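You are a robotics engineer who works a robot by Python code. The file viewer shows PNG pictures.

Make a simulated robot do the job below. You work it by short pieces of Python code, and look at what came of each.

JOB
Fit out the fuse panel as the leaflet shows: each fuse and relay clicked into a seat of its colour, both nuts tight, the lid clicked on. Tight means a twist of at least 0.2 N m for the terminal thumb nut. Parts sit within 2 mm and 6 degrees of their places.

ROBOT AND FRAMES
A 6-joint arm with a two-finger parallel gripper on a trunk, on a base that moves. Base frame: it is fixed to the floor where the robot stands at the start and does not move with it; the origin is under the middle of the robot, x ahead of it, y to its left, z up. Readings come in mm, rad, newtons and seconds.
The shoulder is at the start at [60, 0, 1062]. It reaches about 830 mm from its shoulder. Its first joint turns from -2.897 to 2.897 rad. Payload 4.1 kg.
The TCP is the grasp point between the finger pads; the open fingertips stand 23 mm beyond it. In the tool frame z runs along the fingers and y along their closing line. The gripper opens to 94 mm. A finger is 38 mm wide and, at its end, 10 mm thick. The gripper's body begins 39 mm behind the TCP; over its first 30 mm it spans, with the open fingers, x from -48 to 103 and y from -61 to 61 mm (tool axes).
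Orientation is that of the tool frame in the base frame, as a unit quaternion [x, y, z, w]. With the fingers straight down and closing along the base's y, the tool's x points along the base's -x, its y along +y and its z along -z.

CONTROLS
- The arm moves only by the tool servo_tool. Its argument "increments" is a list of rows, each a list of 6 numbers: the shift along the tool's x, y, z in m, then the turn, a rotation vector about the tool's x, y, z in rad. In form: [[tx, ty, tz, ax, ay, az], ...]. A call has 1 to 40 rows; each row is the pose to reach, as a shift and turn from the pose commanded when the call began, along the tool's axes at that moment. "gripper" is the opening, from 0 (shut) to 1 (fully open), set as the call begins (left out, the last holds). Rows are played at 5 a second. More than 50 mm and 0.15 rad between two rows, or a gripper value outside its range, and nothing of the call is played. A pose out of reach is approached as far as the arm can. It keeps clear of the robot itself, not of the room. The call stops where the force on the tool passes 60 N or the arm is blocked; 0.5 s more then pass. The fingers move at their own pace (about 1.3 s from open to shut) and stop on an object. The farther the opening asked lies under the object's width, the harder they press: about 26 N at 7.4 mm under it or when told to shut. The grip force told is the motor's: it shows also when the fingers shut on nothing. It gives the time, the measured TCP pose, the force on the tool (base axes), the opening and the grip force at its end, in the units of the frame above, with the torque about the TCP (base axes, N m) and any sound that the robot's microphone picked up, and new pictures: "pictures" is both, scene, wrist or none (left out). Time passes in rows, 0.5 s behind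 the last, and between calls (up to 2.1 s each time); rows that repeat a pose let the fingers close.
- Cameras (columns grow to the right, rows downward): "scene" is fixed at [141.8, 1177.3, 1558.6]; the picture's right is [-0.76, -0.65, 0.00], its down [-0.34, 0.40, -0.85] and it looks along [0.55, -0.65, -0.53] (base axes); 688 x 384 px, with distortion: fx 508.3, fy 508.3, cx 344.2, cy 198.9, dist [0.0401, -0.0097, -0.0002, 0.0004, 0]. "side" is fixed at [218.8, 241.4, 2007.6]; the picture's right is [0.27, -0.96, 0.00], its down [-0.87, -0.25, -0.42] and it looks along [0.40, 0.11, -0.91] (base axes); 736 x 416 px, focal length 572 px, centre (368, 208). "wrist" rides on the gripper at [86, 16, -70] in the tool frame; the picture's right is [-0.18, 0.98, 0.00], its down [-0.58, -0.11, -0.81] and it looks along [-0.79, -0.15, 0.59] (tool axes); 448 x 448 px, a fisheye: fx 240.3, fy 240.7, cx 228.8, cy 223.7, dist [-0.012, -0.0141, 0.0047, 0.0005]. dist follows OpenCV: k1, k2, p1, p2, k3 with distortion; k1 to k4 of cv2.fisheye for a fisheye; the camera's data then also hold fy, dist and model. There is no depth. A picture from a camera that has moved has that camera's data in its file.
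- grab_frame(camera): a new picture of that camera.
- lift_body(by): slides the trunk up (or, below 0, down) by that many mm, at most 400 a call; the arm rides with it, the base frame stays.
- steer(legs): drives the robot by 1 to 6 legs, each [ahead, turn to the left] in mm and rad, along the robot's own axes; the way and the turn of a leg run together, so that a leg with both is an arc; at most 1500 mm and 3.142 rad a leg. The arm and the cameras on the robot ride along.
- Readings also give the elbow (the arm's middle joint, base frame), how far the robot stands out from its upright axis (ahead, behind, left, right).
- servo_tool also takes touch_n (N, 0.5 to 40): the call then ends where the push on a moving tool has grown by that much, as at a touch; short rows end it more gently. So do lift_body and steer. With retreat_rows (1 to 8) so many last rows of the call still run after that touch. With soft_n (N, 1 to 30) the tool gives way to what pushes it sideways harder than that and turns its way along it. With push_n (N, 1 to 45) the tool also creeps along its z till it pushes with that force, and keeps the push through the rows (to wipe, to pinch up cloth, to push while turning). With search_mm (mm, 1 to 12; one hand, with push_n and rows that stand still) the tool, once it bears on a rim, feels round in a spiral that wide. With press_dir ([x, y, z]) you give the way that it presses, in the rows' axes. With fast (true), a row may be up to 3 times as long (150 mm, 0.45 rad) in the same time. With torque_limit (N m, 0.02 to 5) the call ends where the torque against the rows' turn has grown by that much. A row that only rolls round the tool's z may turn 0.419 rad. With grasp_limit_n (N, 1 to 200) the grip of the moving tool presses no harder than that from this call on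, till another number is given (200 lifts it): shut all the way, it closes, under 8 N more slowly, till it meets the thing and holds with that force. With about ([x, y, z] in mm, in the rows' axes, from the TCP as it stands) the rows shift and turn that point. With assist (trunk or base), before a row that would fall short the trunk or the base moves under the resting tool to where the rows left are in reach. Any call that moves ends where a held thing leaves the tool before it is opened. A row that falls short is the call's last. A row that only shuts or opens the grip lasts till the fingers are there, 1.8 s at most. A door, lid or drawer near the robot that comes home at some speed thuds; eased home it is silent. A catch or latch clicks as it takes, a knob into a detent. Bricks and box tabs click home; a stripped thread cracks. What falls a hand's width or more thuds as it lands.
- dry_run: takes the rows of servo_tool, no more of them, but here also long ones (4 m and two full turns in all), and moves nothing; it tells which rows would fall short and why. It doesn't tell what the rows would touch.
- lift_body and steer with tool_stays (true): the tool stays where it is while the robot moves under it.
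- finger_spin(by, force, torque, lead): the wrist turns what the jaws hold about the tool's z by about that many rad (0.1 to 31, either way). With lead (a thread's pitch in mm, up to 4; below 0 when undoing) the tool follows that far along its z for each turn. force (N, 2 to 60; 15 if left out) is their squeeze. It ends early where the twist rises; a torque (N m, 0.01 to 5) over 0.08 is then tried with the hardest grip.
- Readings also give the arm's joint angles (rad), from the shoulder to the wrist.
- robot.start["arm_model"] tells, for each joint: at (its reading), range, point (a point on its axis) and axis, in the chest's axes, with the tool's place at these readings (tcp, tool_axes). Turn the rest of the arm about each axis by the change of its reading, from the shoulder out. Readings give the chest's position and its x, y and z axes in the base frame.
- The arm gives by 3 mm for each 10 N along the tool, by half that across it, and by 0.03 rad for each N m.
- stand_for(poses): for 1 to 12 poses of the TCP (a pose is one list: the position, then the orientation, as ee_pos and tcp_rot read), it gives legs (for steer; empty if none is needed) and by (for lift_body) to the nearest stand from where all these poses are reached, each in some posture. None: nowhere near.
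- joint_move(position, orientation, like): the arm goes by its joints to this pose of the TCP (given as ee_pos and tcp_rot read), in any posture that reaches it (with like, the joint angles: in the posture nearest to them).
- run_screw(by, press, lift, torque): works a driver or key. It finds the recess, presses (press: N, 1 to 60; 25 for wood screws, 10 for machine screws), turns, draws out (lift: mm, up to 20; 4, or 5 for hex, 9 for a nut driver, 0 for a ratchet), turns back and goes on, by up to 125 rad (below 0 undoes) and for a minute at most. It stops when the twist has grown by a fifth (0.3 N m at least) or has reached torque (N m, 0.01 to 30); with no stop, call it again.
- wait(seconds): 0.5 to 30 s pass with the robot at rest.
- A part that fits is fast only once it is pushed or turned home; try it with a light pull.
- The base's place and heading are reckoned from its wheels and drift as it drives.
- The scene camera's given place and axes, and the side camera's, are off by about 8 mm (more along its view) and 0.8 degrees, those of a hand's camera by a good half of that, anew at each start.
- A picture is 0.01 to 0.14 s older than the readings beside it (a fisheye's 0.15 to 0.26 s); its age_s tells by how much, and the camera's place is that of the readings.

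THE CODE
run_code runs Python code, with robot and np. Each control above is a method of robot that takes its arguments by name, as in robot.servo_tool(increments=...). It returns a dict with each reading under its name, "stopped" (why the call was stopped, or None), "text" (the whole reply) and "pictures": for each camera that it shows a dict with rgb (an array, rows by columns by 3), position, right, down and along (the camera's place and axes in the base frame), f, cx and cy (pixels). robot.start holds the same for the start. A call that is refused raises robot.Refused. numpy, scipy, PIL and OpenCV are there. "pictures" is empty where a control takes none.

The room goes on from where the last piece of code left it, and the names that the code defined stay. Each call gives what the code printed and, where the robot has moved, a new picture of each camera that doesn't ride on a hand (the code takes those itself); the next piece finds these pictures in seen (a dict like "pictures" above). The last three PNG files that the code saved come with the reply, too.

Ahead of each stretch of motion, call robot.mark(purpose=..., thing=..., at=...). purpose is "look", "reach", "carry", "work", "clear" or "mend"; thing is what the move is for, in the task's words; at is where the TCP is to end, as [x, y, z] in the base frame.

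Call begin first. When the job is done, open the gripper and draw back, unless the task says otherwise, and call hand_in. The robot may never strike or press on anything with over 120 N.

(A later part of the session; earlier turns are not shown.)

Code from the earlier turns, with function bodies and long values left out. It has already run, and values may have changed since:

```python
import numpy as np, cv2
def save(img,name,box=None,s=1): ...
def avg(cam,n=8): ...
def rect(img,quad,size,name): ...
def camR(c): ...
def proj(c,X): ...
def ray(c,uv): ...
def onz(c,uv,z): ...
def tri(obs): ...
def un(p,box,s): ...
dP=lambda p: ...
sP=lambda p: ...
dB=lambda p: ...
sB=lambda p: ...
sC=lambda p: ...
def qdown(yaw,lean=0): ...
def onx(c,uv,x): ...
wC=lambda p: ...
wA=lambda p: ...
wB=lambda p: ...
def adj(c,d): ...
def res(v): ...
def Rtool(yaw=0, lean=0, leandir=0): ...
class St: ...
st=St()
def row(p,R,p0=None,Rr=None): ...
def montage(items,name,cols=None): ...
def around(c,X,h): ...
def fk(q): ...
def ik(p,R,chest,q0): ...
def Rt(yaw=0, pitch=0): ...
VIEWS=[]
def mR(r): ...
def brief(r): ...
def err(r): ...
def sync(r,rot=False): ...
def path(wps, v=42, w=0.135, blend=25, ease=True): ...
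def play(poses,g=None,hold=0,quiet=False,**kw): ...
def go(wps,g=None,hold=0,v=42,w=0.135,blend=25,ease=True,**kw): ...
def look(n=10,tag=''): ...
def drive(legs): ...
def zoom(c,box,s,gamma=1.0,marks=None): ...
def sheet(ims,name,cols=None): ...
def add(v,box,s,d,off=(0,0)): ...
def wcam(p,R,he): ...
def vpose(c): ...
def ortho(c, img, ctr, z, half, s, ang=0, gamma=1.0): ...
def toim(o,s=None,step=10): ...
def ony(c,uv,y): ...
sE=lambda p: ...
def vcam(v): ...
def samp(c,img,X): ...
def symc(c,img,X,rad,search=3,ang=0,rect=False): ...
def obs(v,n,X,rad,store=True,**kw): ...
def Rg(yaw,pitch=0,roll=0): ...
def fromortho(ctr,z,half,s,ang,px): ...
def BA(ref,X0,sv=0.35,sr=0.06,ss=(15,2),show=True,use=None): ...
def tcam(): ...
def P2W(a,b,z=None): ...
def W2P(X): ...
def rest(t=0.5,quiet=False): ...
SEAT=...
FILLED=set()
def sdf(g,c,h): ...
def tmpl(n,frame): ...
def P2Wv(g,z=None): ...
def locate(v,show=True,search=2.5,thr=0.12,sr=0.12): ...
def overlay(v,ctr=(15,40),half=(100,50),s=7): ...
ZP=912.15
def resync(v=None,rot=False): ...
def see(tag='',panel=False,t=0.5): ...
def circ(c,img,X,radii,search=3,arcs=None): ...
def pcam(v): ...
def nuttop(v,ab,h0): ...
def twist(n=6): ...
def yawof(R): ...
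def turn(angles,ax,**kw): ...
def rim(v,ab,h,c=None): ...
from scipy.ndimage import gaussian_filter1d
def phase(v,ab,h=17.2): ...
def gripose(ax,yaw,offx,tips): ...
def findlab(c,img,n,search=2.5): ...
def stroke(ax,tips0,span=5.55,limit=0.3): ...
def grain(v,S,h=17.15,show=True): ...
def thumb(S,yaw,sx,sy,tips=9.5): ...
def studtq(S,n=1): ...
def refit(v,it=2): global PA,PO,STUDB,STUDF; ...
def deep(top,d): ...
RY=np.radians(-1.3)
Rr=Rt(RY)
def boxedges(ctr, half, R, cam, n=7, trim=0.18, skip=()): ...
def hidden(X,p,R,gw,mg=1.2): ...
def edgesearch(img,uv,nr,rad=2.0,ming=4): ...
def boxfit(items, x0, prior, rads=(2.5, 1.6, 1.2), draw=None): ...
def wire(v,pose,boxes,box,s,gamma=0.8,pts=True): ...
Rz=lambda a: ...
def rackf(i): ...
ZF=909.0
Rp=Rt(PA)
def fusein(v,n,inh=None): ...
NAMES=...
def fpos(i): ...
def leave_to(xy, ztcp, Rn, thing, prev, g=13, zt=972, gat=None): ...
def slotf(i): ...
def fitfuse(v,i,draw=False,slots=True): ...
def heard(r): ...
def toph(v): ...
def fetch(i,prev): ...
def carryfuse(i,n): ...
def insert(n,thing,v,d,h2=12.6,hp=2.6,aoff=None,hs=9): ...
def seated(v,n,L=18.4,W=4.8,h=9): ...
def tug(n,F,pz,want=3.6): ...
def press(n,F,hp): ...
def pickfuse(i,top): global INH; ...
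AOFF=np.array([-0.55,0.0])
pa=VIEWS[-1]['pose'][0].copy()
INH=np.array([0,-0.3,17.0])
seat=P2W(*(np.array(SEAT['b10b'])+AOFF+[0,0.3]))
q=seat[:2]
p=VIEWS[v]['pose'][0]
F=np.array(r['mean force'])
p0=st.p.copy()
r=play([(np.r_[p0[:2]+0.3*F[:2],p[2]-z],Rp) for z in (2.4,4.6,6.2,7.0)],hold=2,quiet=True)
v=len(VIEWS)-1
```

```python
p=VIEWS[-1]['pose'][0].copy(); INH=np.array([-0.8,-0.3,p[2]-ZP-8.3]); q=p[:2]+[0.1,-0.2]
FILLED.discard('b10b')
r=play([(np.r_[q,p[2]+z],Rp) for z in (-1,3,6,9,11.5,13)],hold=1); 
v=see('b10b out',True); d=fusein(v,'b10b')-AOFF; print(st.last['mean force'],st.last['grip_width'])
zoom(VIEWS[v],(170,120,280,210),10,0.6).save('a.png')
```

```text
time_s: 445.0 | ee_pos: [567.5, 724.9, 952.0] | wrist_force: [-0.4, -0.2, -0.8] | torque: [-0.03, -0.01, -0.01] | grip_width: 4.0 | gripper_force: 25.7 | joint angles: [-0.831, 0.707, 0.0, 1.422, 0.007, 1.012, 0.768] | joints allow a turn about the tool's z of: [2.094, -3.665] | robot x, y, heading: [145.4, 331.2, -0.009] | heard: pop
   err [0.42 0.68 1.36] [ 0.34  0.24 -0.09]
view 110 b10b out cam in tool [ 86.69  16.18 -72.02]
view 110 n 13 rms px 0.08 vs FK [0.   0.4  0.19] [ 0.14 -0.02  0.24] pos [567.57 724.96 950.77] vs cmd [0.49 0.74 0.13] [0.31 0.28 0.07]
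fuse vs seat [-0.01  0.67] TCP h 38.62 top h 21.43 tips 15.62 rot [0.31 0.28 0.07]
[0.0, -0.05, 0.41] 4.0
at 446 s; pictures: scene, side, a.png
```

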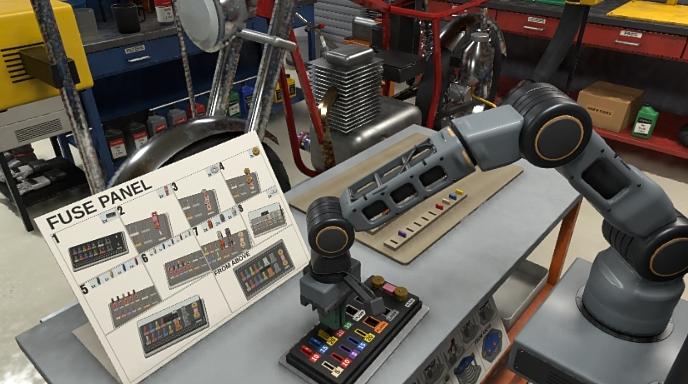

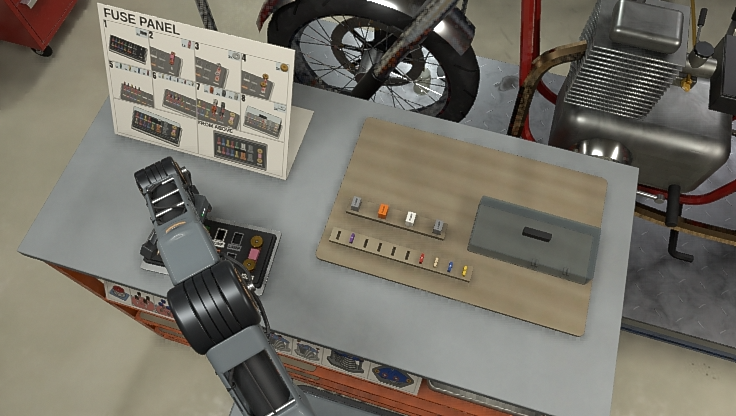

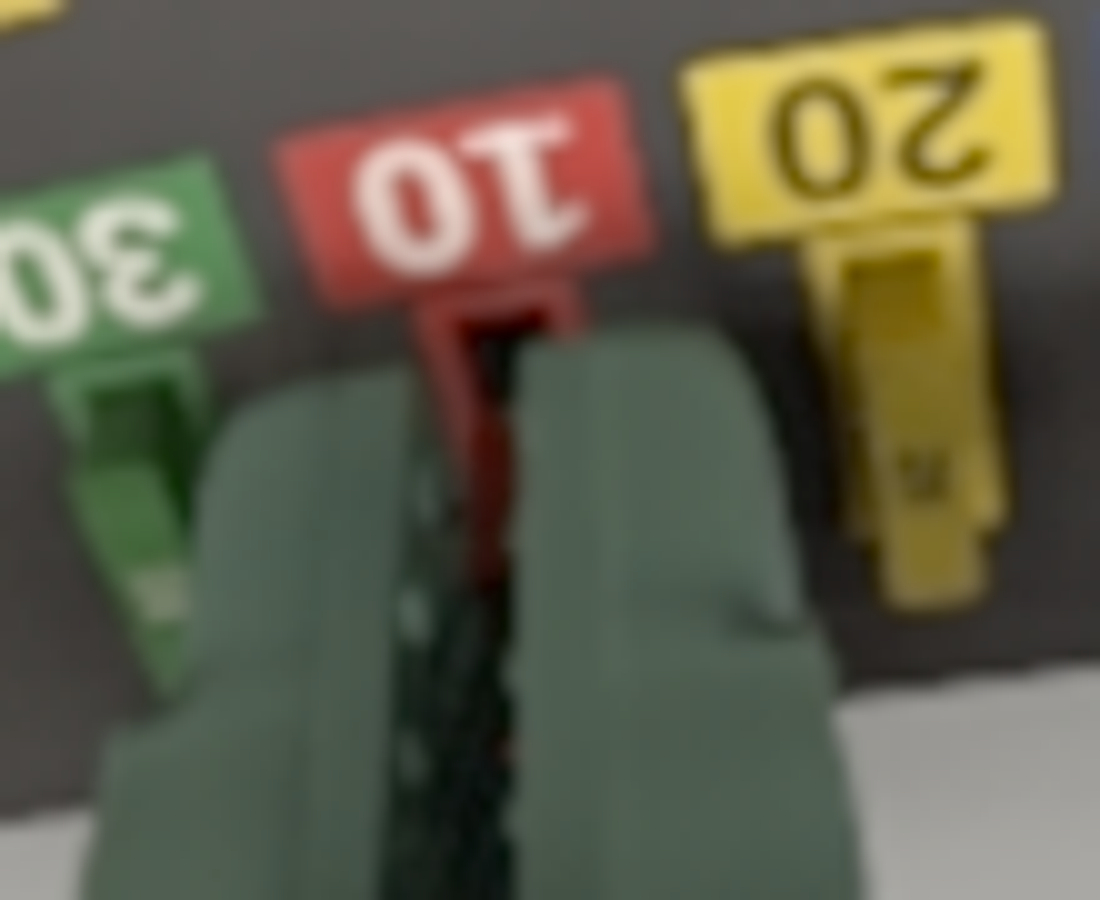

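```python
def tug(n,F,pz,want=2.3):
    up=0.5*(F+want); p0=st.p.copy(); ks=(0.55,1)
    for it in range(2):
        r=play([(p0+[0,0,up*k],Rp) for k in ks],hold=2,quiet=True)
        c=look(n=5,tag=n+' pull'); v=len(VIEWS)-1; locate(v,show=False); p=VIEWS[v]['pose'][0]; F=np.array(r['mean force']); print('pull',F,heard(r),'rose',round(p[2]-pz,2))
        if F[2]<-0.9 or heard(r): break
        p0=st.p.copy(); up=0.42*(F[2]+want); ks=(1,)
    ok=p[2]-pz<0.7 and F[2]<-0.9 and not heard(r)
    if ok: FILLED.add(n); st.p=p-0.4*F
    return ok
print(insert('b10b',NAMES[3],v,d))
```

```text
enter None [0.0, 0.1, 3.9] []
view 111 b10b in cam in tool [ 84.74  16.17 -70.91]
view 111 n 13 rms px 0.09 vs FK [ 0.36 -0.77 -0.66] [ 0.07 -0.02  0.14] pos [567.   724.35 943.52] vs cmd [-0.11  0.03  1.57] [0.32 0.21 0.09]
fuse vs seat [-0.57  0.11] TCP h 31.37 top h 14.17 tips 8.37 rot [0.32 0.21 0.09]
F [ 0.67 -0.58  4.55]
view 112 b10b pressed cam in tool [ 86.07  14.32 -69.71]
fuse vs seat [-0.58  0.03] TCP h 25.38 top h 8.19 tips 2.38 rot [0.43 0.13 0.09]
press [-0.49, -0.85, 13.31] ['heard: snap'] None
view 113 b10b pull cam in tool [ 86.24  14.28 -69.48]
pull [ 2.79  2.11 -2.9 ] [] rose 0.26
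True
at 450 s; pictures: scene, side
```

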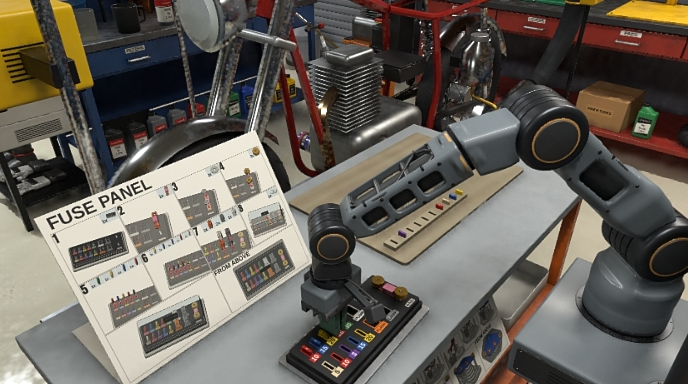

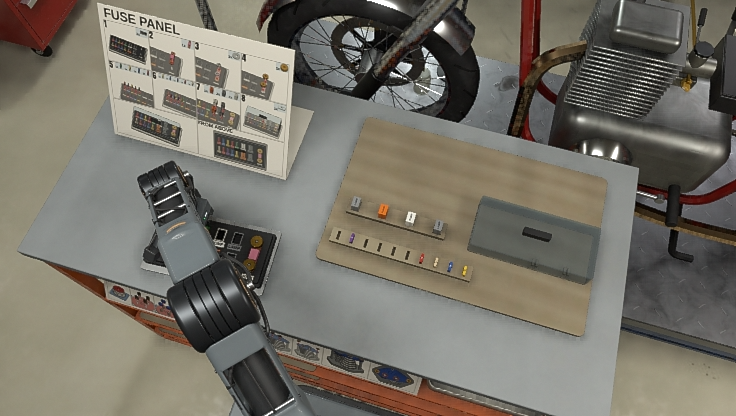

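```python
def leave_to(xy,ztcp,Rn,thing,prev,g=13,zt=972,drop=0.9,g2=None):
    robot.mark(purpose='clear',thing=prev,at=[float(st.p[0]),float(st.p[1]),float(zt)])
    r=play([(st.p-[0,0,drop],st.R)],g=g,quiet=True); assert not heard(r),r['text']
    if r['gripper_force']>3 or r['grip_width']<g-5: rest(0.5,True)
    robot.mark(purpose='reach',thing=thing,at=[float(xy[0]),float(xy[1]),float(ztcp-14)])
    p0=st.p.copy(); ps=[(p0+[0,0,d],st.R) for d in (4,12)]; st.p=ps[-1][0].copy()
    hov=np.r_[xy,ztcp]; u=(hov-p0)[:2]; L=np.linalg.norm(u); u/=L
    ps+=path([(np.r_[p0[:2]+u*8,zt-6],st.R),(np.r_[p0[:2]+u*60,zt],st.R),(np.r_[xy-u*70,zt-4],Rn),(np.r_[xy-u*4,ztcp+14],Rn),(hov,Rn)],v=42,blend=16); st.p=p0
    return play(ps,hold=1,quiet=True)
fetch(7,NAMES[3])
v,d=carryfuse(7,'f5')
zoom(VIEWS[v],(60,80,360,260),3.5,0.8).save('b.png')
print(insert('f5',NAMES[7],v,d))
```

```text
view 114 F7 hover cam in tool [ 86.08  16.18 -71.03]
FK [636.69 226.65 939.13] vs cmd [-0.64 -1.1  -0.87] [ 0.19 -0.08 -0.37] ee [-0.83 -0.65 -2.1 ] F [0.39, 0.12, 0.31]
fuse 7 top [637.92 227.17 908.97] own off [-0.17 -0.04] z [908.97 899.02] rms 0.41 195 in tool [-1.17  0.45 30.16]
view 115 straddle 7 cam in tool [ 86.12  16.21 -70.83]
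FK [638.55 228.73 926.68] vs cmd [0.62 1.26 0.5 ] [ 0.27 -0.1  -0.4 ] ee [0.37 0.93 0.03] F [0.22, -0.15, -0.06]
fuse 7 top [637.86 227.88 909.24] own off [-0.2  -0.02] z [909.24 899.26] rms 0.42 199 in tool [ 0.69 -0.95 17.43]
grip 3.9 25.9 [0.07, -0.36, -0.18]
view 116 f5 near cam in tool [ 85.86  15.56 -70.58]
view 116 n 9 rms px 0.12 vs FK [-0.27 -0.15 -0.59] [-0.02  0.01  0.14] pos [520.61 788.09 952.66] vs cmd [1.8  0.24 1.28] [ 0.24  0.02 -0.01]
fuse vs seat [1.26 0.26] TCP h 40.51 top h 23.08 tips 17.51 rot [ 0.24  0.02 -0.01]
enter None [0.4, -1.0, 4.0] []
view 117 f5 in cam in tool [ 84.03  15.27 -70.35]
view 117 n 9 rms px 0.14 vs FK [ 0.37 -0.72 -0.74] [-0.   -0.01  0.15] pos [518.92 788.04 943.86] vs cmd [-0.08  0.28  1.67] [ 0.2   0.03 -0.  ]
fuse vs seat [-0.44  0.29] TCP h 31.71 top h 14.27 tips 8.71 rot [ 0.2   0.03 -0.  ]
F [ 0.29 -0.91  3.16]
view 118 f5 pressed cam in tool [ 85.63  16.8  -69.19]
fuse vs seat [-0.73  0.44] TCP h 25.63 top h 8.2 tips 2.63 rot [ 0.53 -0.11  0.03]
press [1.08, 0.48, 9.38] ['heard: snap'] None
view 119 f5 pull cam in tool [ 85.66  16.69 -69.31]
pull [ 2.77  1.61 -1.03] [] rose -0.28
True
at 468 s; pictures: scene, side, a.png, b.png
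```

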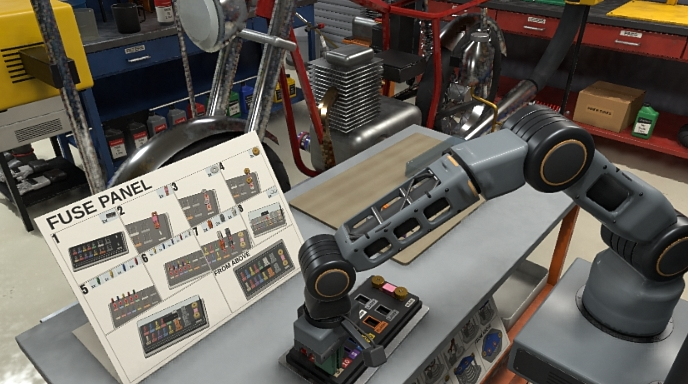

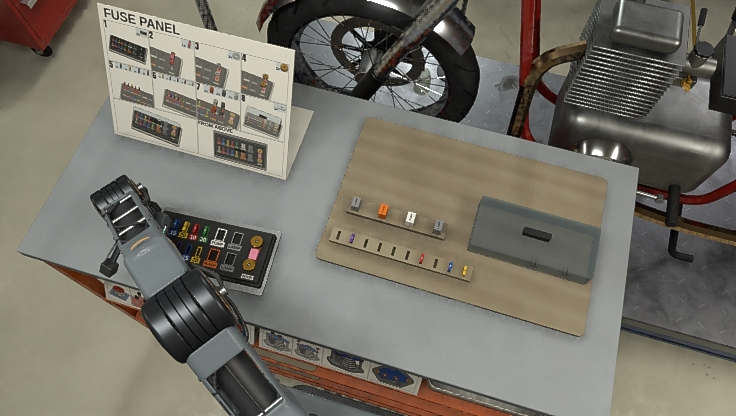

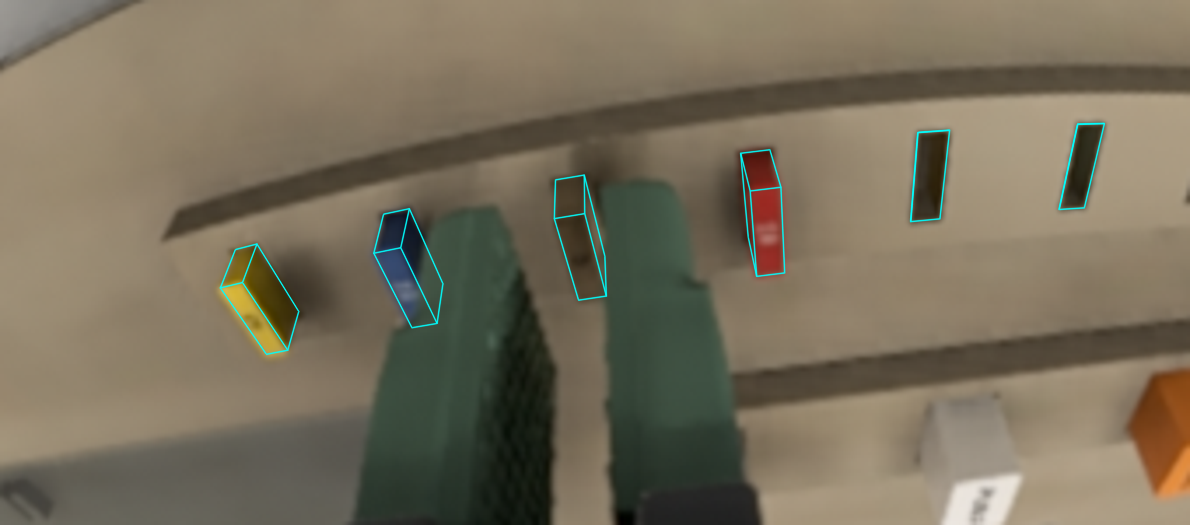

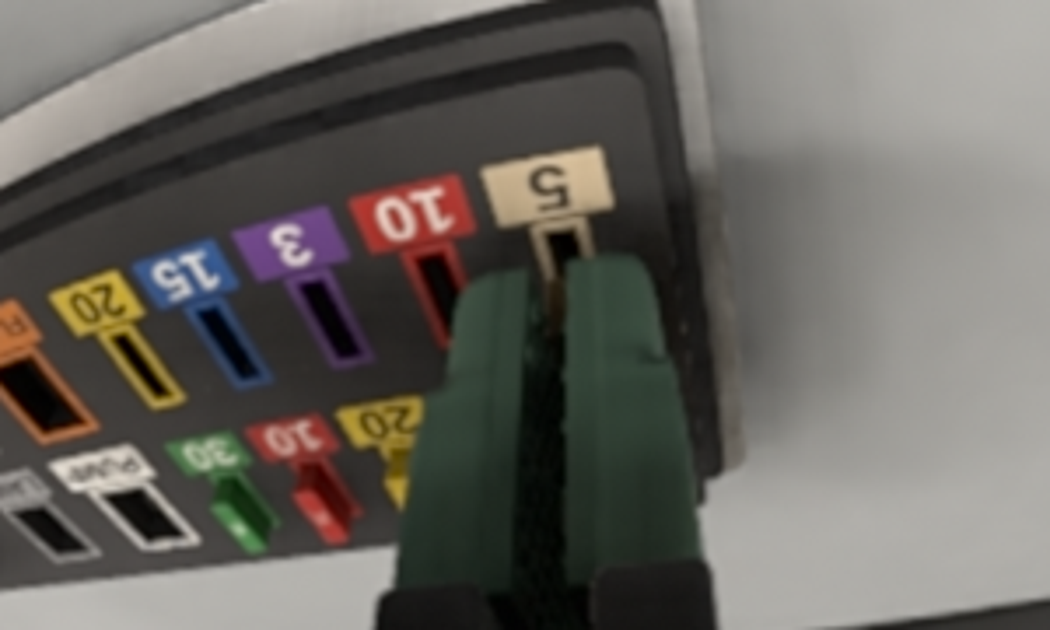

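```python
tug.__defaults__=(2.7,)
fetch(6,NAMES[7])
v,d=carryfuse(6,'f10')
zoom(VIEWS[v],(60,80,360,260),3.5,0.8).save('b.png')
print(insert('f10',NAMES[6],v,d))
```

```text
view 120 F6 hover cam in tool [ 85.86  16.28 -70.49]
FK [636.69 259.35 938.36] vs cmd [-1.32  1.6  -1.64] [-0.11  0.1  -0.05] ee [-1.82  0.95 -2.4 ] F [0.17, 0.09, 0.04]
fuse 6 top [638.65 258.07 909.23] own off [-0.22  0.02] z [909.23 899.32] rms 0.32 217 in tool [-2.03 -1.18 29.13]
view 121 straddle 6 cam in tool [ 85.41  16.72 -70.5 ]
FK [638.07 257.35 925.98] vs cmd [-0.59 -1.02 -0.45] [-0.09  0.21 -0.1 ] ee [-1.76 -1.17 -0.23] F [-0.1, 0.35, 0.08]
fuse 6 top [638.1  257.46 908.46] own off [-0.35 -0.02] z [908.46 898.68] rms 0.32 206 in tool [-0.09  0.13 17.53]
grip 4.3 25.8 [-0.09, 0.14, -0.06]
view 122 f10 near cam in tool [ 85.87  15.61 -69.03]
view 122 n 9 rms px 0.1 vs FK [-0.36  0.1  -0.7 ] [-0.01 -0.02  0.25] pos [521.34 766.54 951.38] vs cmd [ 2.08  0.7  -0.1 ] [-0.02  0.1  -0.05]
fuse vs seat [1.51 0.57] TCP h 39.23 top h 21.7 tips 16.23 rot [-0.02  0.1  -0.05]
enter None [1.5, 1.5, 2.6] []
view 123 f10 in cam in tool [ 87.27  16.92 -69.17]
view 123 n 9 rms px 0.11 vs FK [-0.08 -0.41 -0.84] [-0.07 -0.04  0.31] pos [519.26 765.51 944.38] vs cmd [-0.25 -0.41  2.1 ] [ 0.16 -0.08 -0.04]
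fuse vs seat [-0.52 -0.25] TCP h 32.23 top h 14.7 tips 9.23 rot [ 0.16 -0.08 -0.04]
F [1.69 1.33 2.54]
view 124 f10 pressed cam in tool [ 84.96  15.05 -70.75]
fuse vs seat [-0.5  -0.13] TCP h 25.44 top h 7.91 tips 2.44 rot [ 0.23 -0.03 -0.02]
press [-0.15, -0.15, 9.25] ['heard: snap'] None
view 125 f10 pull cam in tool [ 84.63  16.14 -70.79]
pull [-2.58  0.29 -1.59] [] rose 0.01
True
at 486 s; pictures: scene, side, a.png, b.png
```

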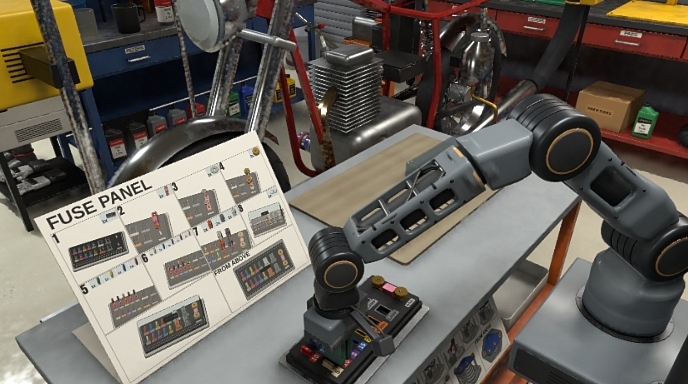

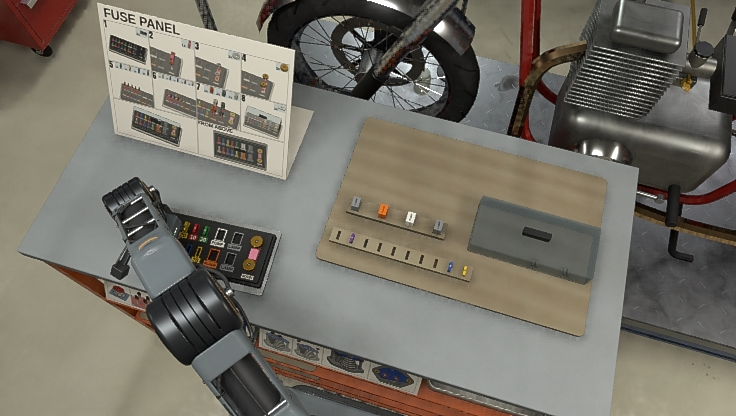

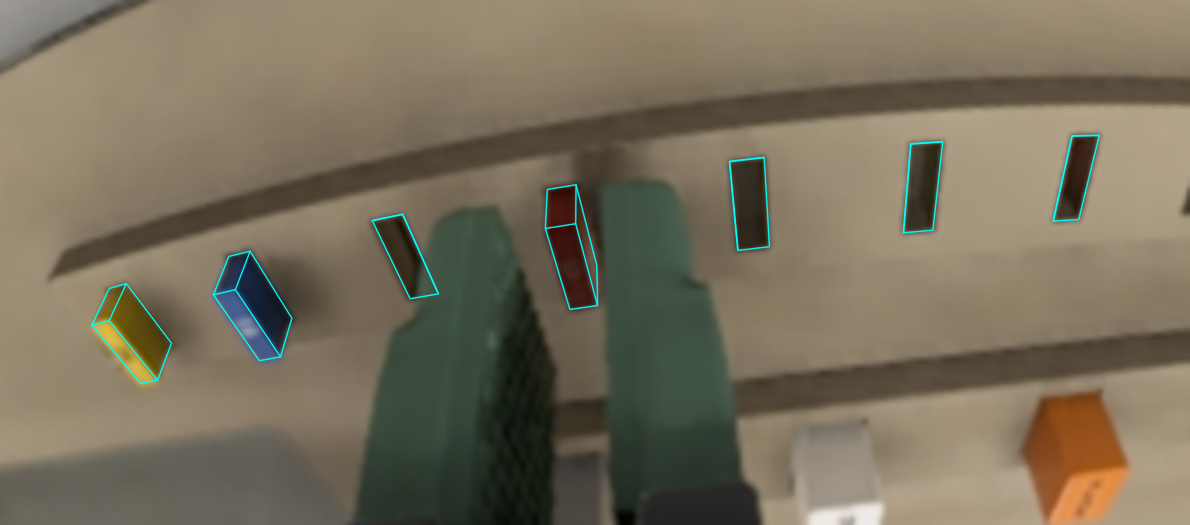

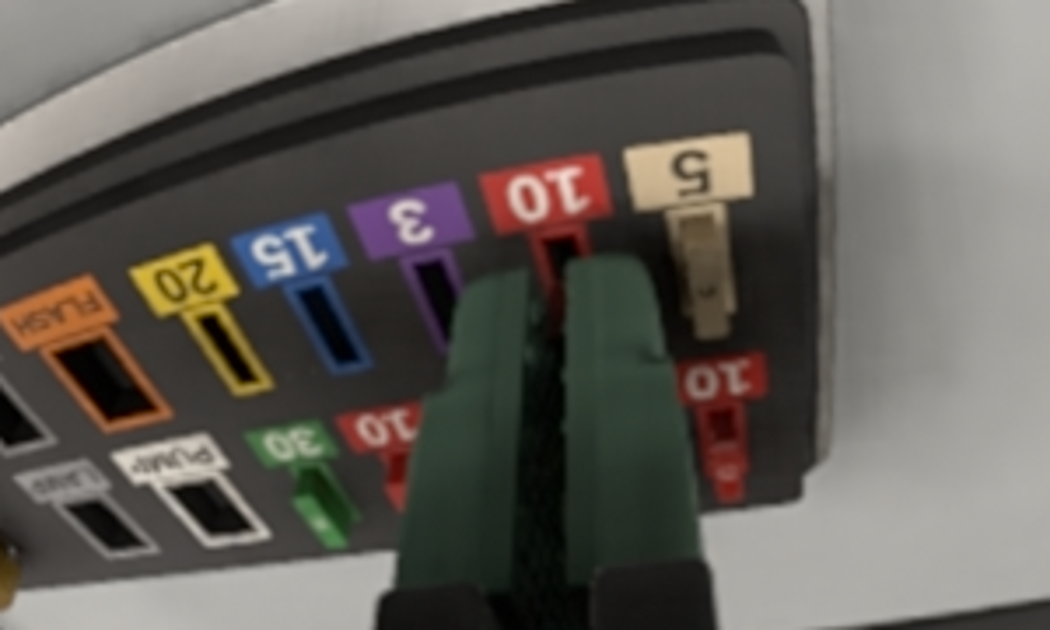

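```python
LAND=np.array([-1.5,-0.35])
def carryfuse(i,n):
    seat=P2W(*(np.array(SEAT[n])+AOFF+LAND+[INH[0],0.3]))
    robot.mark(purpose='carry',thing=NAMES[i],at=[float(seat[0]),float(seat[1]),ZP+26])
    p0=st.p.copy(); ps=[(p0+[0,0,d],st.R) for d in (2,7,15)]
    st.p=ps[-1][0].copy(); hov=np.r_[seat[:2],ZP+INH[2]+29]; u=(hov-p0)[:2]; u/=np.linalg.norm(u)
    ps+=path([(np.r_[p0[:2]+u*4,965],st.R),(np.r_[p0[:2]+u*70,982],Rp),(np.r_[hov[:2]-u*70,984],Rp),(np.r_[hov[:2]-u*3,975],Rp),(hov,Rp)],v=42,blend=16); st.p=p0
    r=play(ps,quiet=True); assert not r['stopped'] and not heard(r) and r['grip_width']>3.4,r['text']
    r=play([(hov-[0,0,z],Rp) for z in (2.5,5,7.2)],touch_n=4,quiet=True); assert not r['stopped'],r['text']
    v=see(n+' near',True); return v,fusein(v,n)-AOFF
fetch(1,NAMES[6])
v,d=carryfuse(1,'f3')
zoom(VIEWS[v],(60,80,360,260),3.5,0.8).save('b.png')
print(insert('f3',NAMES[1],v,d,hp=2.2))
```

```text
view 126 F1 hover cam in tool [ 86.82  14.9  -70.26]
FK [637.99 407.49 941.03] vs cmd [-3.45 -0.22  1.03] [ 0.19  0.11 -0.08] ee [-3.74 -1.21  0.9 ] F [0.23, 0.22, 0.19]
fuse 1 top [641.57 407.67 909.86] own off [-0.54  0.19] z [909.86 899.54] rms 0.23 109 in tool [-3.64  0.16 31.16]
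Traceback (most recent call last):
  File "code131", line 11, in <module>
    fetch(1,NAMES[6])
    ~~~~~^^^^^^^^^^^^
  File "code119", line 7, in fetch
    assert abs(t[0])<3.5 and abs(t[1])<3.5
           ^^^^^^^^^^^^^^^^^^^^^^^^^^^^^^^
AssertionError
at 490 s; pictures: scene, side, a.png
```

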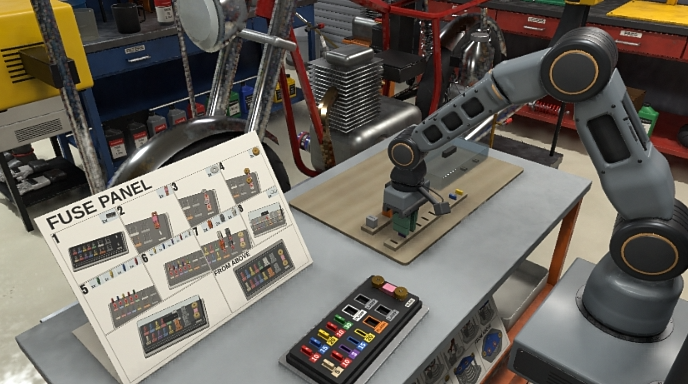

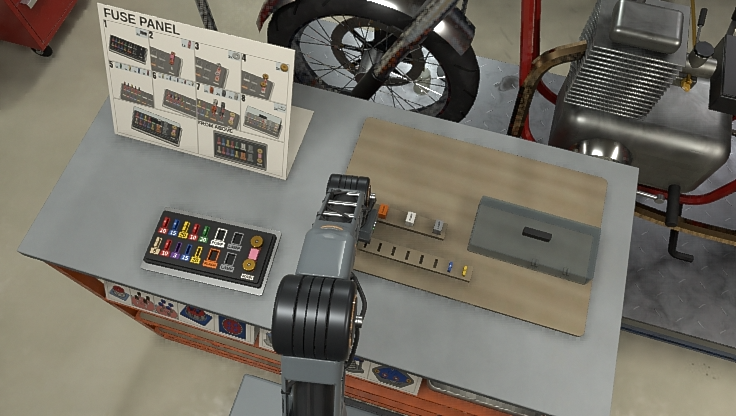

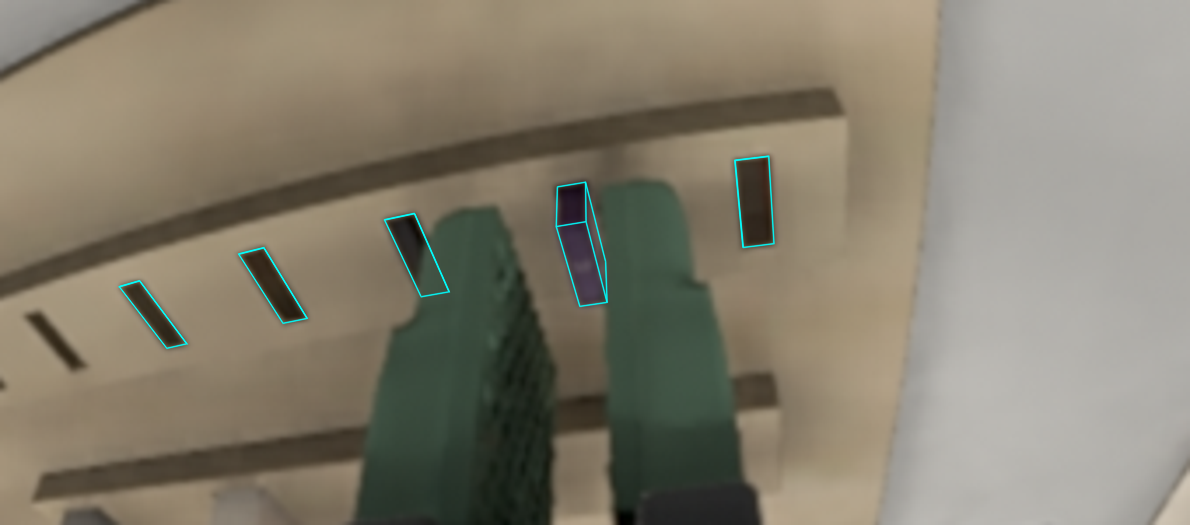

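```python
top,t=fitfuse(126,1); top[2]=909.3
st.p=0.5*st.p+0.5*vpose(VIEWS[126])[0]
pickfuse(1,top)
v,d=carryfuse(1,'f3')
zoom(VIEWS[v],(60,80,360,260),3.5,0.8).save('b.png')
print(insert('f3',NAMES[1],v,d,hp=2.2))
```

```text
fuse 1 top [641.57 407.67 909.86] own off [-0.54  0.19] z [909.86 899.54] rms 0.23 109 in tool [-3.64  0.16 31.16]
view 127 straddle 1 cam in tool [ 85.86  16.73 -69.66]
FK [641.75 408.13 925.73] vs cmd [ 0.18  0.16 -0.77] [ 0.18  0.11 -0.09] ee [ 0.03 -0.97 -0.7 ] F [0.0, 0.28, 0.01]
fuse 1 top [641.25 408.11 909.84] own off [-0.71  0.27] z [909.84 899.74] rms 0.31 114 in tool [ 0.46 -0.09 15.89]
grip 3.9 26.0 [0.06, 0.09, 0.01]
view 128 f3 near cam in tool [ 84.95  16.97 -69.07]
view 128 n 9 rms px 0.1 vs FK [ 0.38  0.12 -0.22] [ 0.08 -0.06  0.14] pos [520.94 743.28 951.28] vs cmd [ 1.38 -0.19  1.44] [ 0.35  0.15 -0.21]
fuse vs seat [-0.75 -0.42] TCP h 39.13 top h 23.24 tips 16.13 rot [ 0.35  0.15 -0.21]
enter None [-2.0, 1.5, 3.7] []
view 129 f3 in cam in tool [ 84.17  15.42 -70.06]
view 129 n 9 rms px 0.11 vs FK [ 0.25 -0.7   0.12] [ 0.01 -0.11  0.15] pos [520.76 743.57 942.43] vs cmd [-0.33 -0.1   1.78] [ 0.52  0.21 -0.19]
fuse vs seat [-0.93 -0.04] TCP h 30.28 top h 14.38 tips 7.28 rot [ 0.52  0.21 -0.19]
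F [-2.21  1.15  3.88]
view 130 f3 pressed cam in tool [ 85.33  16.69 -70.29]
fuse vs seat [-0.94 -0.  ] TCP h 24.11 top h 8.22 tips 1.11 rot [ 0.62  0.04 -0.19]
press [-2.5, -0.58, 14.85] ['heard: snap'] None
view 131 f3 pull cam in tool [ 84.14  14.81 -70.13]
pull [ 1.22  2.06 -3.6 ] [] rose 0.32
True
at 502 s; pictures: scene, side, b.png
```

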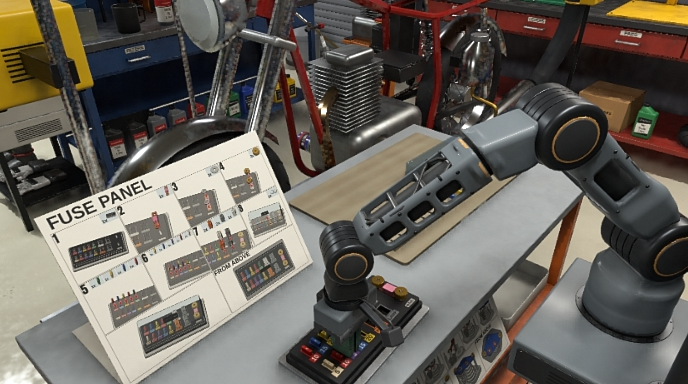

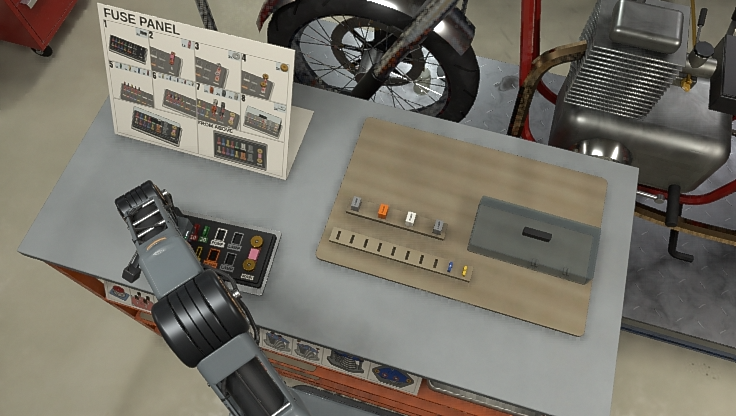

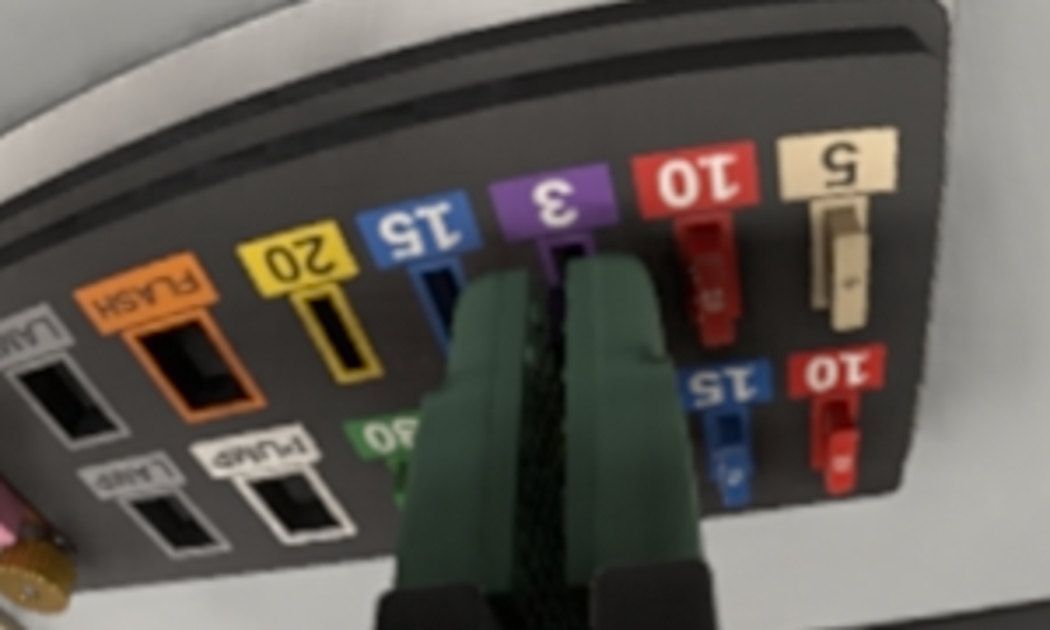

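```python
def fetch(i,prev):
    r=leave_to(fpos(i)+[1.3,0],ZF+23+8,Rr,NAMES[i],prev); assert not r['stopped'] and not heard(r),r['text']
    st.p=st.p-[1.3,0,0]
    v=see('F%d hover'%i); top,t,im=fitfuse(v,i,True); im.save('a.png')
    assert abs(t[0])<4.5 and abs(t[1])<3.5
    pickfuse(i,top)
fetch(8,NAMES[1])
v,d=carryfuse(8,'f15')
zoom(VIEWS[v],(100,80,400,260),3.5,0.8).save('b.png')
print(insert('f15',NAMES[8],v,d,hp=2.4))
```

```text
view 132 F8 hover cam in tool [ 85.74  14.79 -71.14]
FK [636.9  199.21 939.52] vs cmd [ 0.25  1.45 -0.48] [ 0.22  0.02 -0.25] ee [-0.35  1.74 -1.2 ] F [-0.12, -0.47, -0.35]
fuse 8 top [636.72 198.2  909.04] own off [-0.21  0.09] z [909.04 898.79] rms 0.37 143 in tool [ 0.14 -1.14 30.47]
view 133 straddle 8 cam in tool [ 85.16  15.5  -69.33]
FK [636.47 199.58 925.82] vs cmd [-0.25  1.08 -0.42] [ 0.28 -0.06 -0.34] ee [-0.92  1.6   0.26] F [0.14, -0.25, 0.02]
fuse 8 top [636.62 197.97 909.43] own off [-0.33  0.31] z [909.43 899.27] rms 0.4 133 in tool [-0.18 -1.68 16.38]
grip 4.1 26.0 [0.05, -1.1, 0.61]
view 134 f15 near cam in tool [ 83.85  17.95 -70.6 ]
view 134 n 11 rms px 0.12 vs FK [-0.34 -0.   -0.45] [ 0.05 -0.07  0.22] pos [521.58 721.45 951.34] vs cmd [ 1.44 -0.02  1.01] [ 0.18 -0.06  0.09]
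fuse vs seat [-0.57 -0.36] TCP h 39.19 top h 22.81 tips 16.19 rot [ 0.18 -0.06  0.09]
enter None [-3.2, -0.4, 4.7] []
view 135 f15 in cam in tool [ 85.22  16.41 -70.86]
view 135 n 10 rms px 0.17 vs FK [-0.34 -0.47 -0.13] [ 0.01 -0.11  0.22] pos [521.22 721.65 943.02] vs cmd [-0.36 -0.12  1.9 ] [0.19 0.15 0.09]
fuse vs seat [-1.03 -0.12] TCP h 30.87 top h 14.5 tips 7.87 rot [0.19 0.15 0.09]
F [-2.76 -0.04  4.81]
view 136 f15 pressed cam in tool [ 84.78  15.86 -70.59]
fuse vs seat [-0.99 -0.14] TCP h 25.05 top h 8.67 tips 2.05 rot [ 0.45 -0.2   0.08]
press [-2.46, -0.52, 15.49] ['heard: snap'] None
view 137 f15 pull cam in tool [ 86.58  17.56 -70.78]
pull [-2.16  0.93 -4.43] [] rose 0.58
True
at 521 s; pictures: scene, side, a.png, b.png
```

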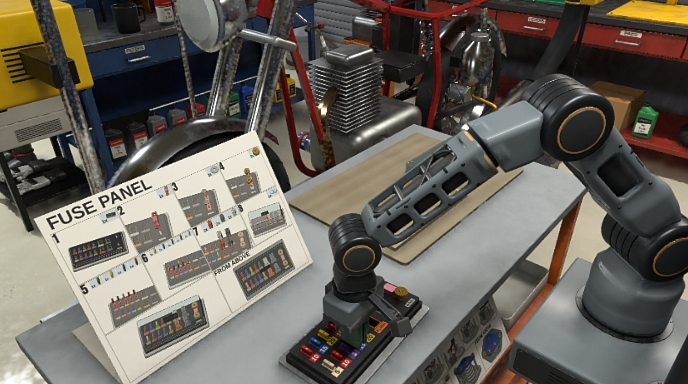

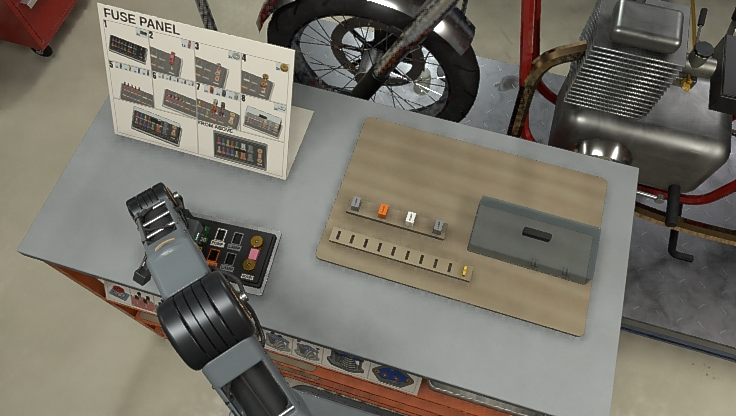

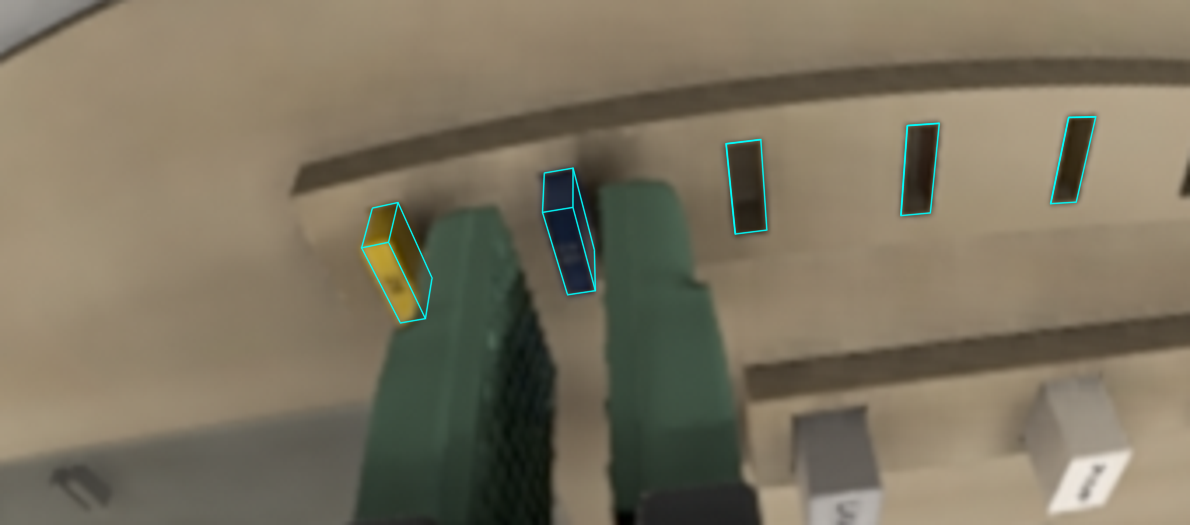

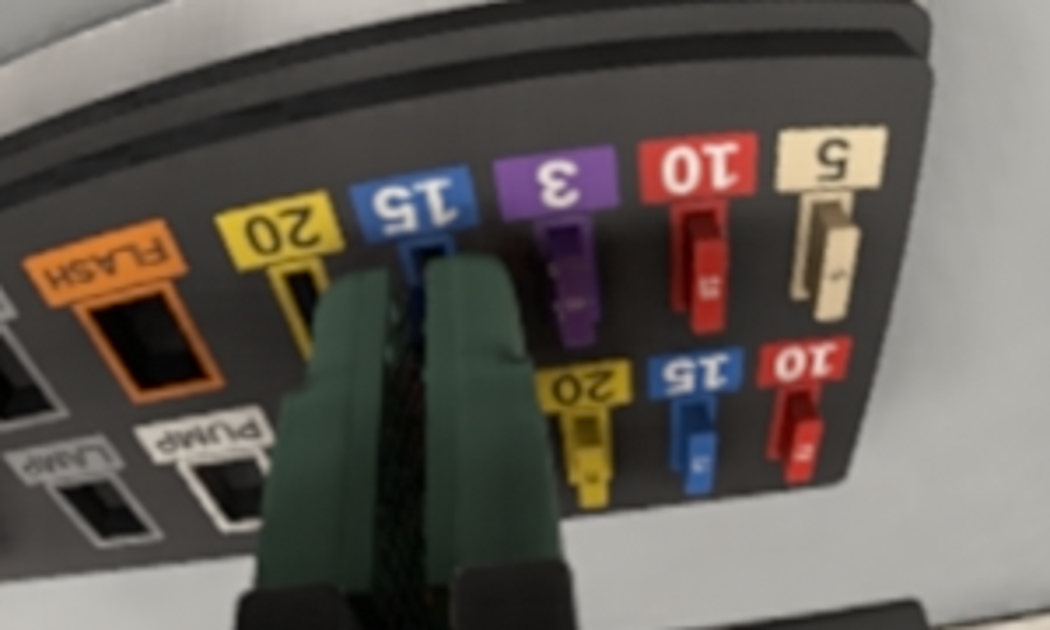

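```python
def tug(n,F,pz,want=2.4):
    up=1.3+0.39*(F+want); p0=st.p.copy(); ks=(0.55,1)
    for it in range(2):
        r=play([(p0+[0,0,up*k],Rp) for k in ks],hold=2,quiet=True)
        c=look(n=5,tag=n+' pull'); v=len(VIEWS)-1; locate(v,show=False); p=VIEWS[v]['pose'][0]; F=np.array(r['mean force']); print('pull',F,heard(r),'rose',round(p[2]-pz,2))
        if F[2]<-0.9 or heard(r): break
        p0=st.p.copy(); up=0.42*(F[2]+want); ks=(1,)
    ok=p[2]-pz<0.7 and F[2]<-0.9 and not heard(r)
    if ok: FILLED.add(n); st.p=p-0.4*F
    return ok
AOFF=np.array([-0.85,0.0])
fetch(9,NAMES[8])
v,d=carryfuse(9,'f20')
zoom(VIEWS[v],(100,80,400,260),3.5,0.8).save('b.png')
print(insert('f20',NAMES[9],v,d,hp=2.6))
def edgeh(v,n):
    c=pcam(v); a,b=SEAT[n]; img=VIEWS[v]['rgb']; hs=np.arange(5,13,0.05); out=[]
    for aa in (a-9.4,a+9.2):
        I=np.mean([samp(c,img,np.array([P2W(aa,b+u,ZP+h) for h in hs])) for u in (-1,0,1)],0); d=np.linalg.norm(np.gradient(gaussian_filter1d(I,4,axis=0),axis=0),axis=1); d=np.clip(d-0.6*d.max(),0,None); out.append(round(float((d*hs).sum()/d.sum()),2))
    return out
for vv,n in ((122,'f5'),(128,'f10'),(134,'f3'),(v,'f15')): print(n,edgeh(vv,n))
```

```text
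view 138 F9 hover cam in tool [ 85.    17.62 -70.43]
FK [634.77 168.38 938.93] vs cmd [-1.19  0.61 -1.07] [ 0.13 -0.02  0.  ] ee [-1.46 -0.77 -1.7 ] F [0.06, -0.09, -0.53]
fuse 9 top [635.76 168.01 909.62] own off [-0.63  0.21] z [909.62 899.04] rms 0.31 105 in tool [-0.99 -0.41 29.31]
view 139 straddle 9 cam in tool [ 85.73  18.7  -70.62]
FK [635.63 167.05 926.5 ] vs cmd [-0.14 -1.26 -0.32] [ 0.12 -0.02  0.  ] ee [-0.67 -2.91 -0.62] F [-0.31, -0.25, -0.21]
fuse 9 top [635.56 167.33 909.48] own off [-0.63  0.1 ] z [909.48 899.01] rms 0.25 98 in tool [ 0.08  0.23 17.02]
grip 4.0 26.0 [-0.07, -0.08, 0.27]
view 140 f20 near cam in tool [ 84.49  15.38 -71.3 ]
view 140 n 11 rms px 0.1 vs FK [ 0.38  0.4  -0.63] [ 0.07 -0.2   0.17] pos [522.91 700.21 952.35] vs cmd [1.6  0.71 1.37] [ 0.12 -0.12  0.15]
fuse vs seat [-0.65  0.33] TCP h 40.2 top h 23.17 tips 17.2 rot [ 0.12 -0.12  0.15]
enter None [-0.6, -1.5, 5.8] []
view 141 f20 in cam in tool [ 87.13  16.63 -70.7 ]
view 141 n 11 rms px 0.12 vs FK [ 0.14 -0.15 -0.53] [ 0.01 -0.18  0.18] pos [522.65 699.64 943.63] vs cmd [-0.09 -0.26  1.86] [ 0.13 -0.18  0.15]
fuse vs seat [-0.9  -0.22] TCP h 31.48 top h 14.46 tips 8.48 rot [ 0.13 -0.18  0.15]
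F [ 0.1  -0.84  4.57]
view 142 f20 pressed cam in tool [ 85.43  16.13 -68.84]
fuse vs seat [-0.91 -0.21] TCP h 25.62 top h 8.6 tips 2.62 rot [ 0.39 -0.38  0.19]
press [0.7, -0.53, 13.24] ['heard: snap'] None
view 143 f20 pull cam in tool [ 85.93  16.36 -69.26]
pull [ 0.59 -0.13 -1.72] [] rose 0.13
True
f5 [7.49, 8.45]
f10 [7.48, 8.63]
f3 [7.65, 12.42]
f15 [7.86, 9.19]
at 540 s; pictures: scene, side, a.png, b.png
```

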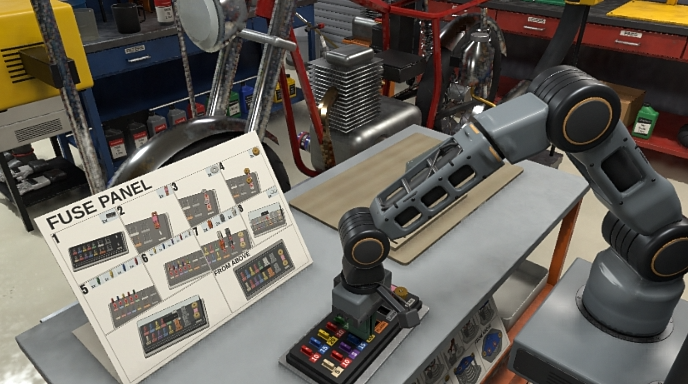

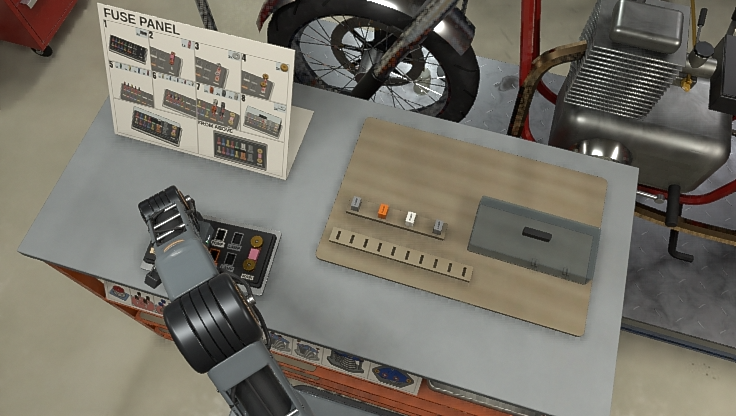

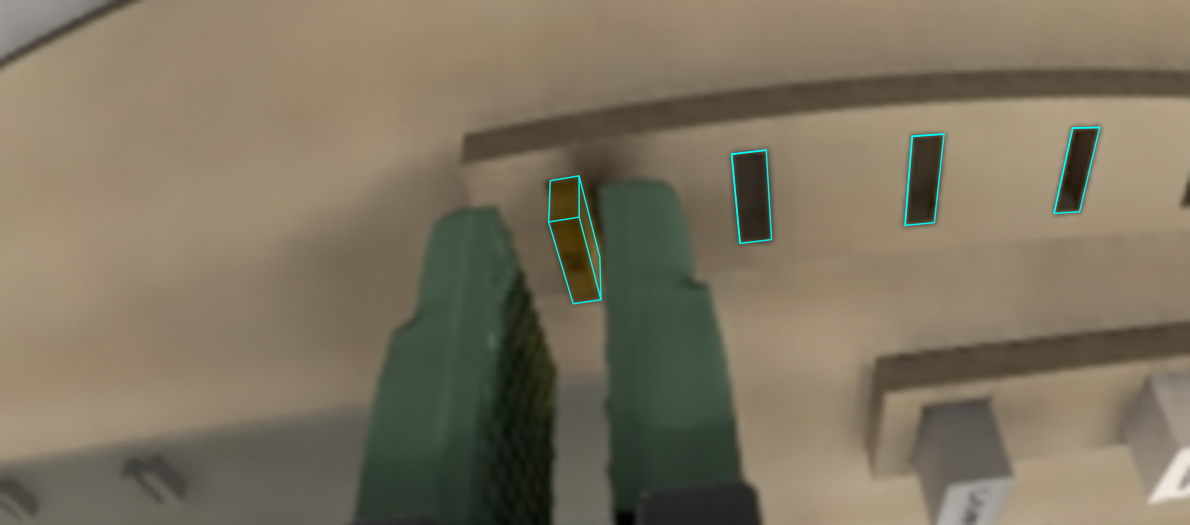

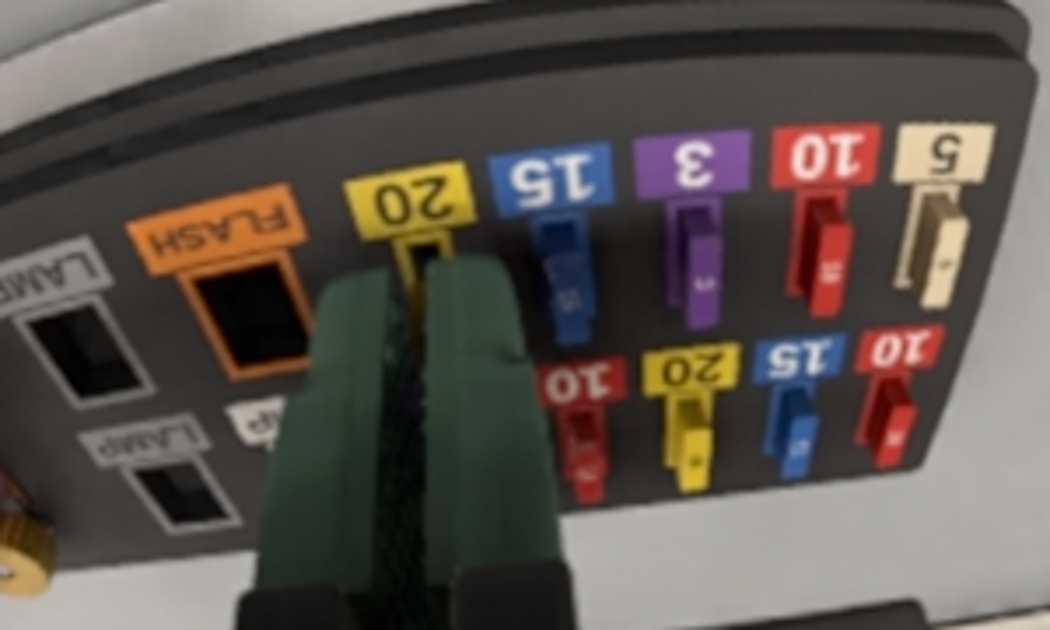

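```python
print([(i,V['tag']) for i,V in enumerate(VIEWS[:40])])
sc=avg('scene',12); sd=avg('side',12)
zoom(sc,(150,190,320,320),7,1.0).save('a.png')
ims=[]
for v,(x,y) in ((138,(713,240)),(132,(715,300)),(120,(715.5,360)),(99,(717.3,420)),(86,(715.5,360)),(114,(715,300))):
    ims.append(toim(ortho(vcam(v),VIEWS[v]['rgb'],(x,y),921.5,(16,22),10,RY,0.9)))
sheet(ims,'b.png',3)
zoom(sd,(100,0,300,190),6,1.0).save('c.png')
```

```text
[(0, 'start'), (1, 'stand1'), (2, 'pre nut2'), (3, 'at nut2'), (4, 'at nut2 b'), (5, 'at nut2 c'), (6, 'grip nut2'), (7, 'carry nut2'), (8, 'stand2'), (9, 'stand3'), (10, 'above set'), (11, 'set nut2'), (12, 'pre main'), (13, 'at main'), (14, 'grip main'), (15, 'pre studs'), (16, 'hover studs'), (17, 'hover studs settled'), (18, 'main down'), (19, 'pre wash1'), (20, 'at wash1'), (21, 'grip wash1'), (22, 'hover w1'), (23, 'w1 down'), (24, 'pre wash2'), (25, 'at wash2'), (26, 'grip wash2'), (27, 'hover w2'), (28, 'w2 down'), (29, 'pre nut1'), (30, 'at nut1'), (31, 'grip nut1'), (32, 'hover n1'), (33, 'n1 touch'), (34, 'n1 first stroke'), (35, 'n1 spin1'), (36, 'n1 raised'), (37, 'n1 spin2'), (38, 'n1 regrip'), (39, 'n1 turn')]
scene noise 0.7410743066552476
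side noise 0.725575512293003
at 540 s; pictures: a.png, b.png, c.png
```

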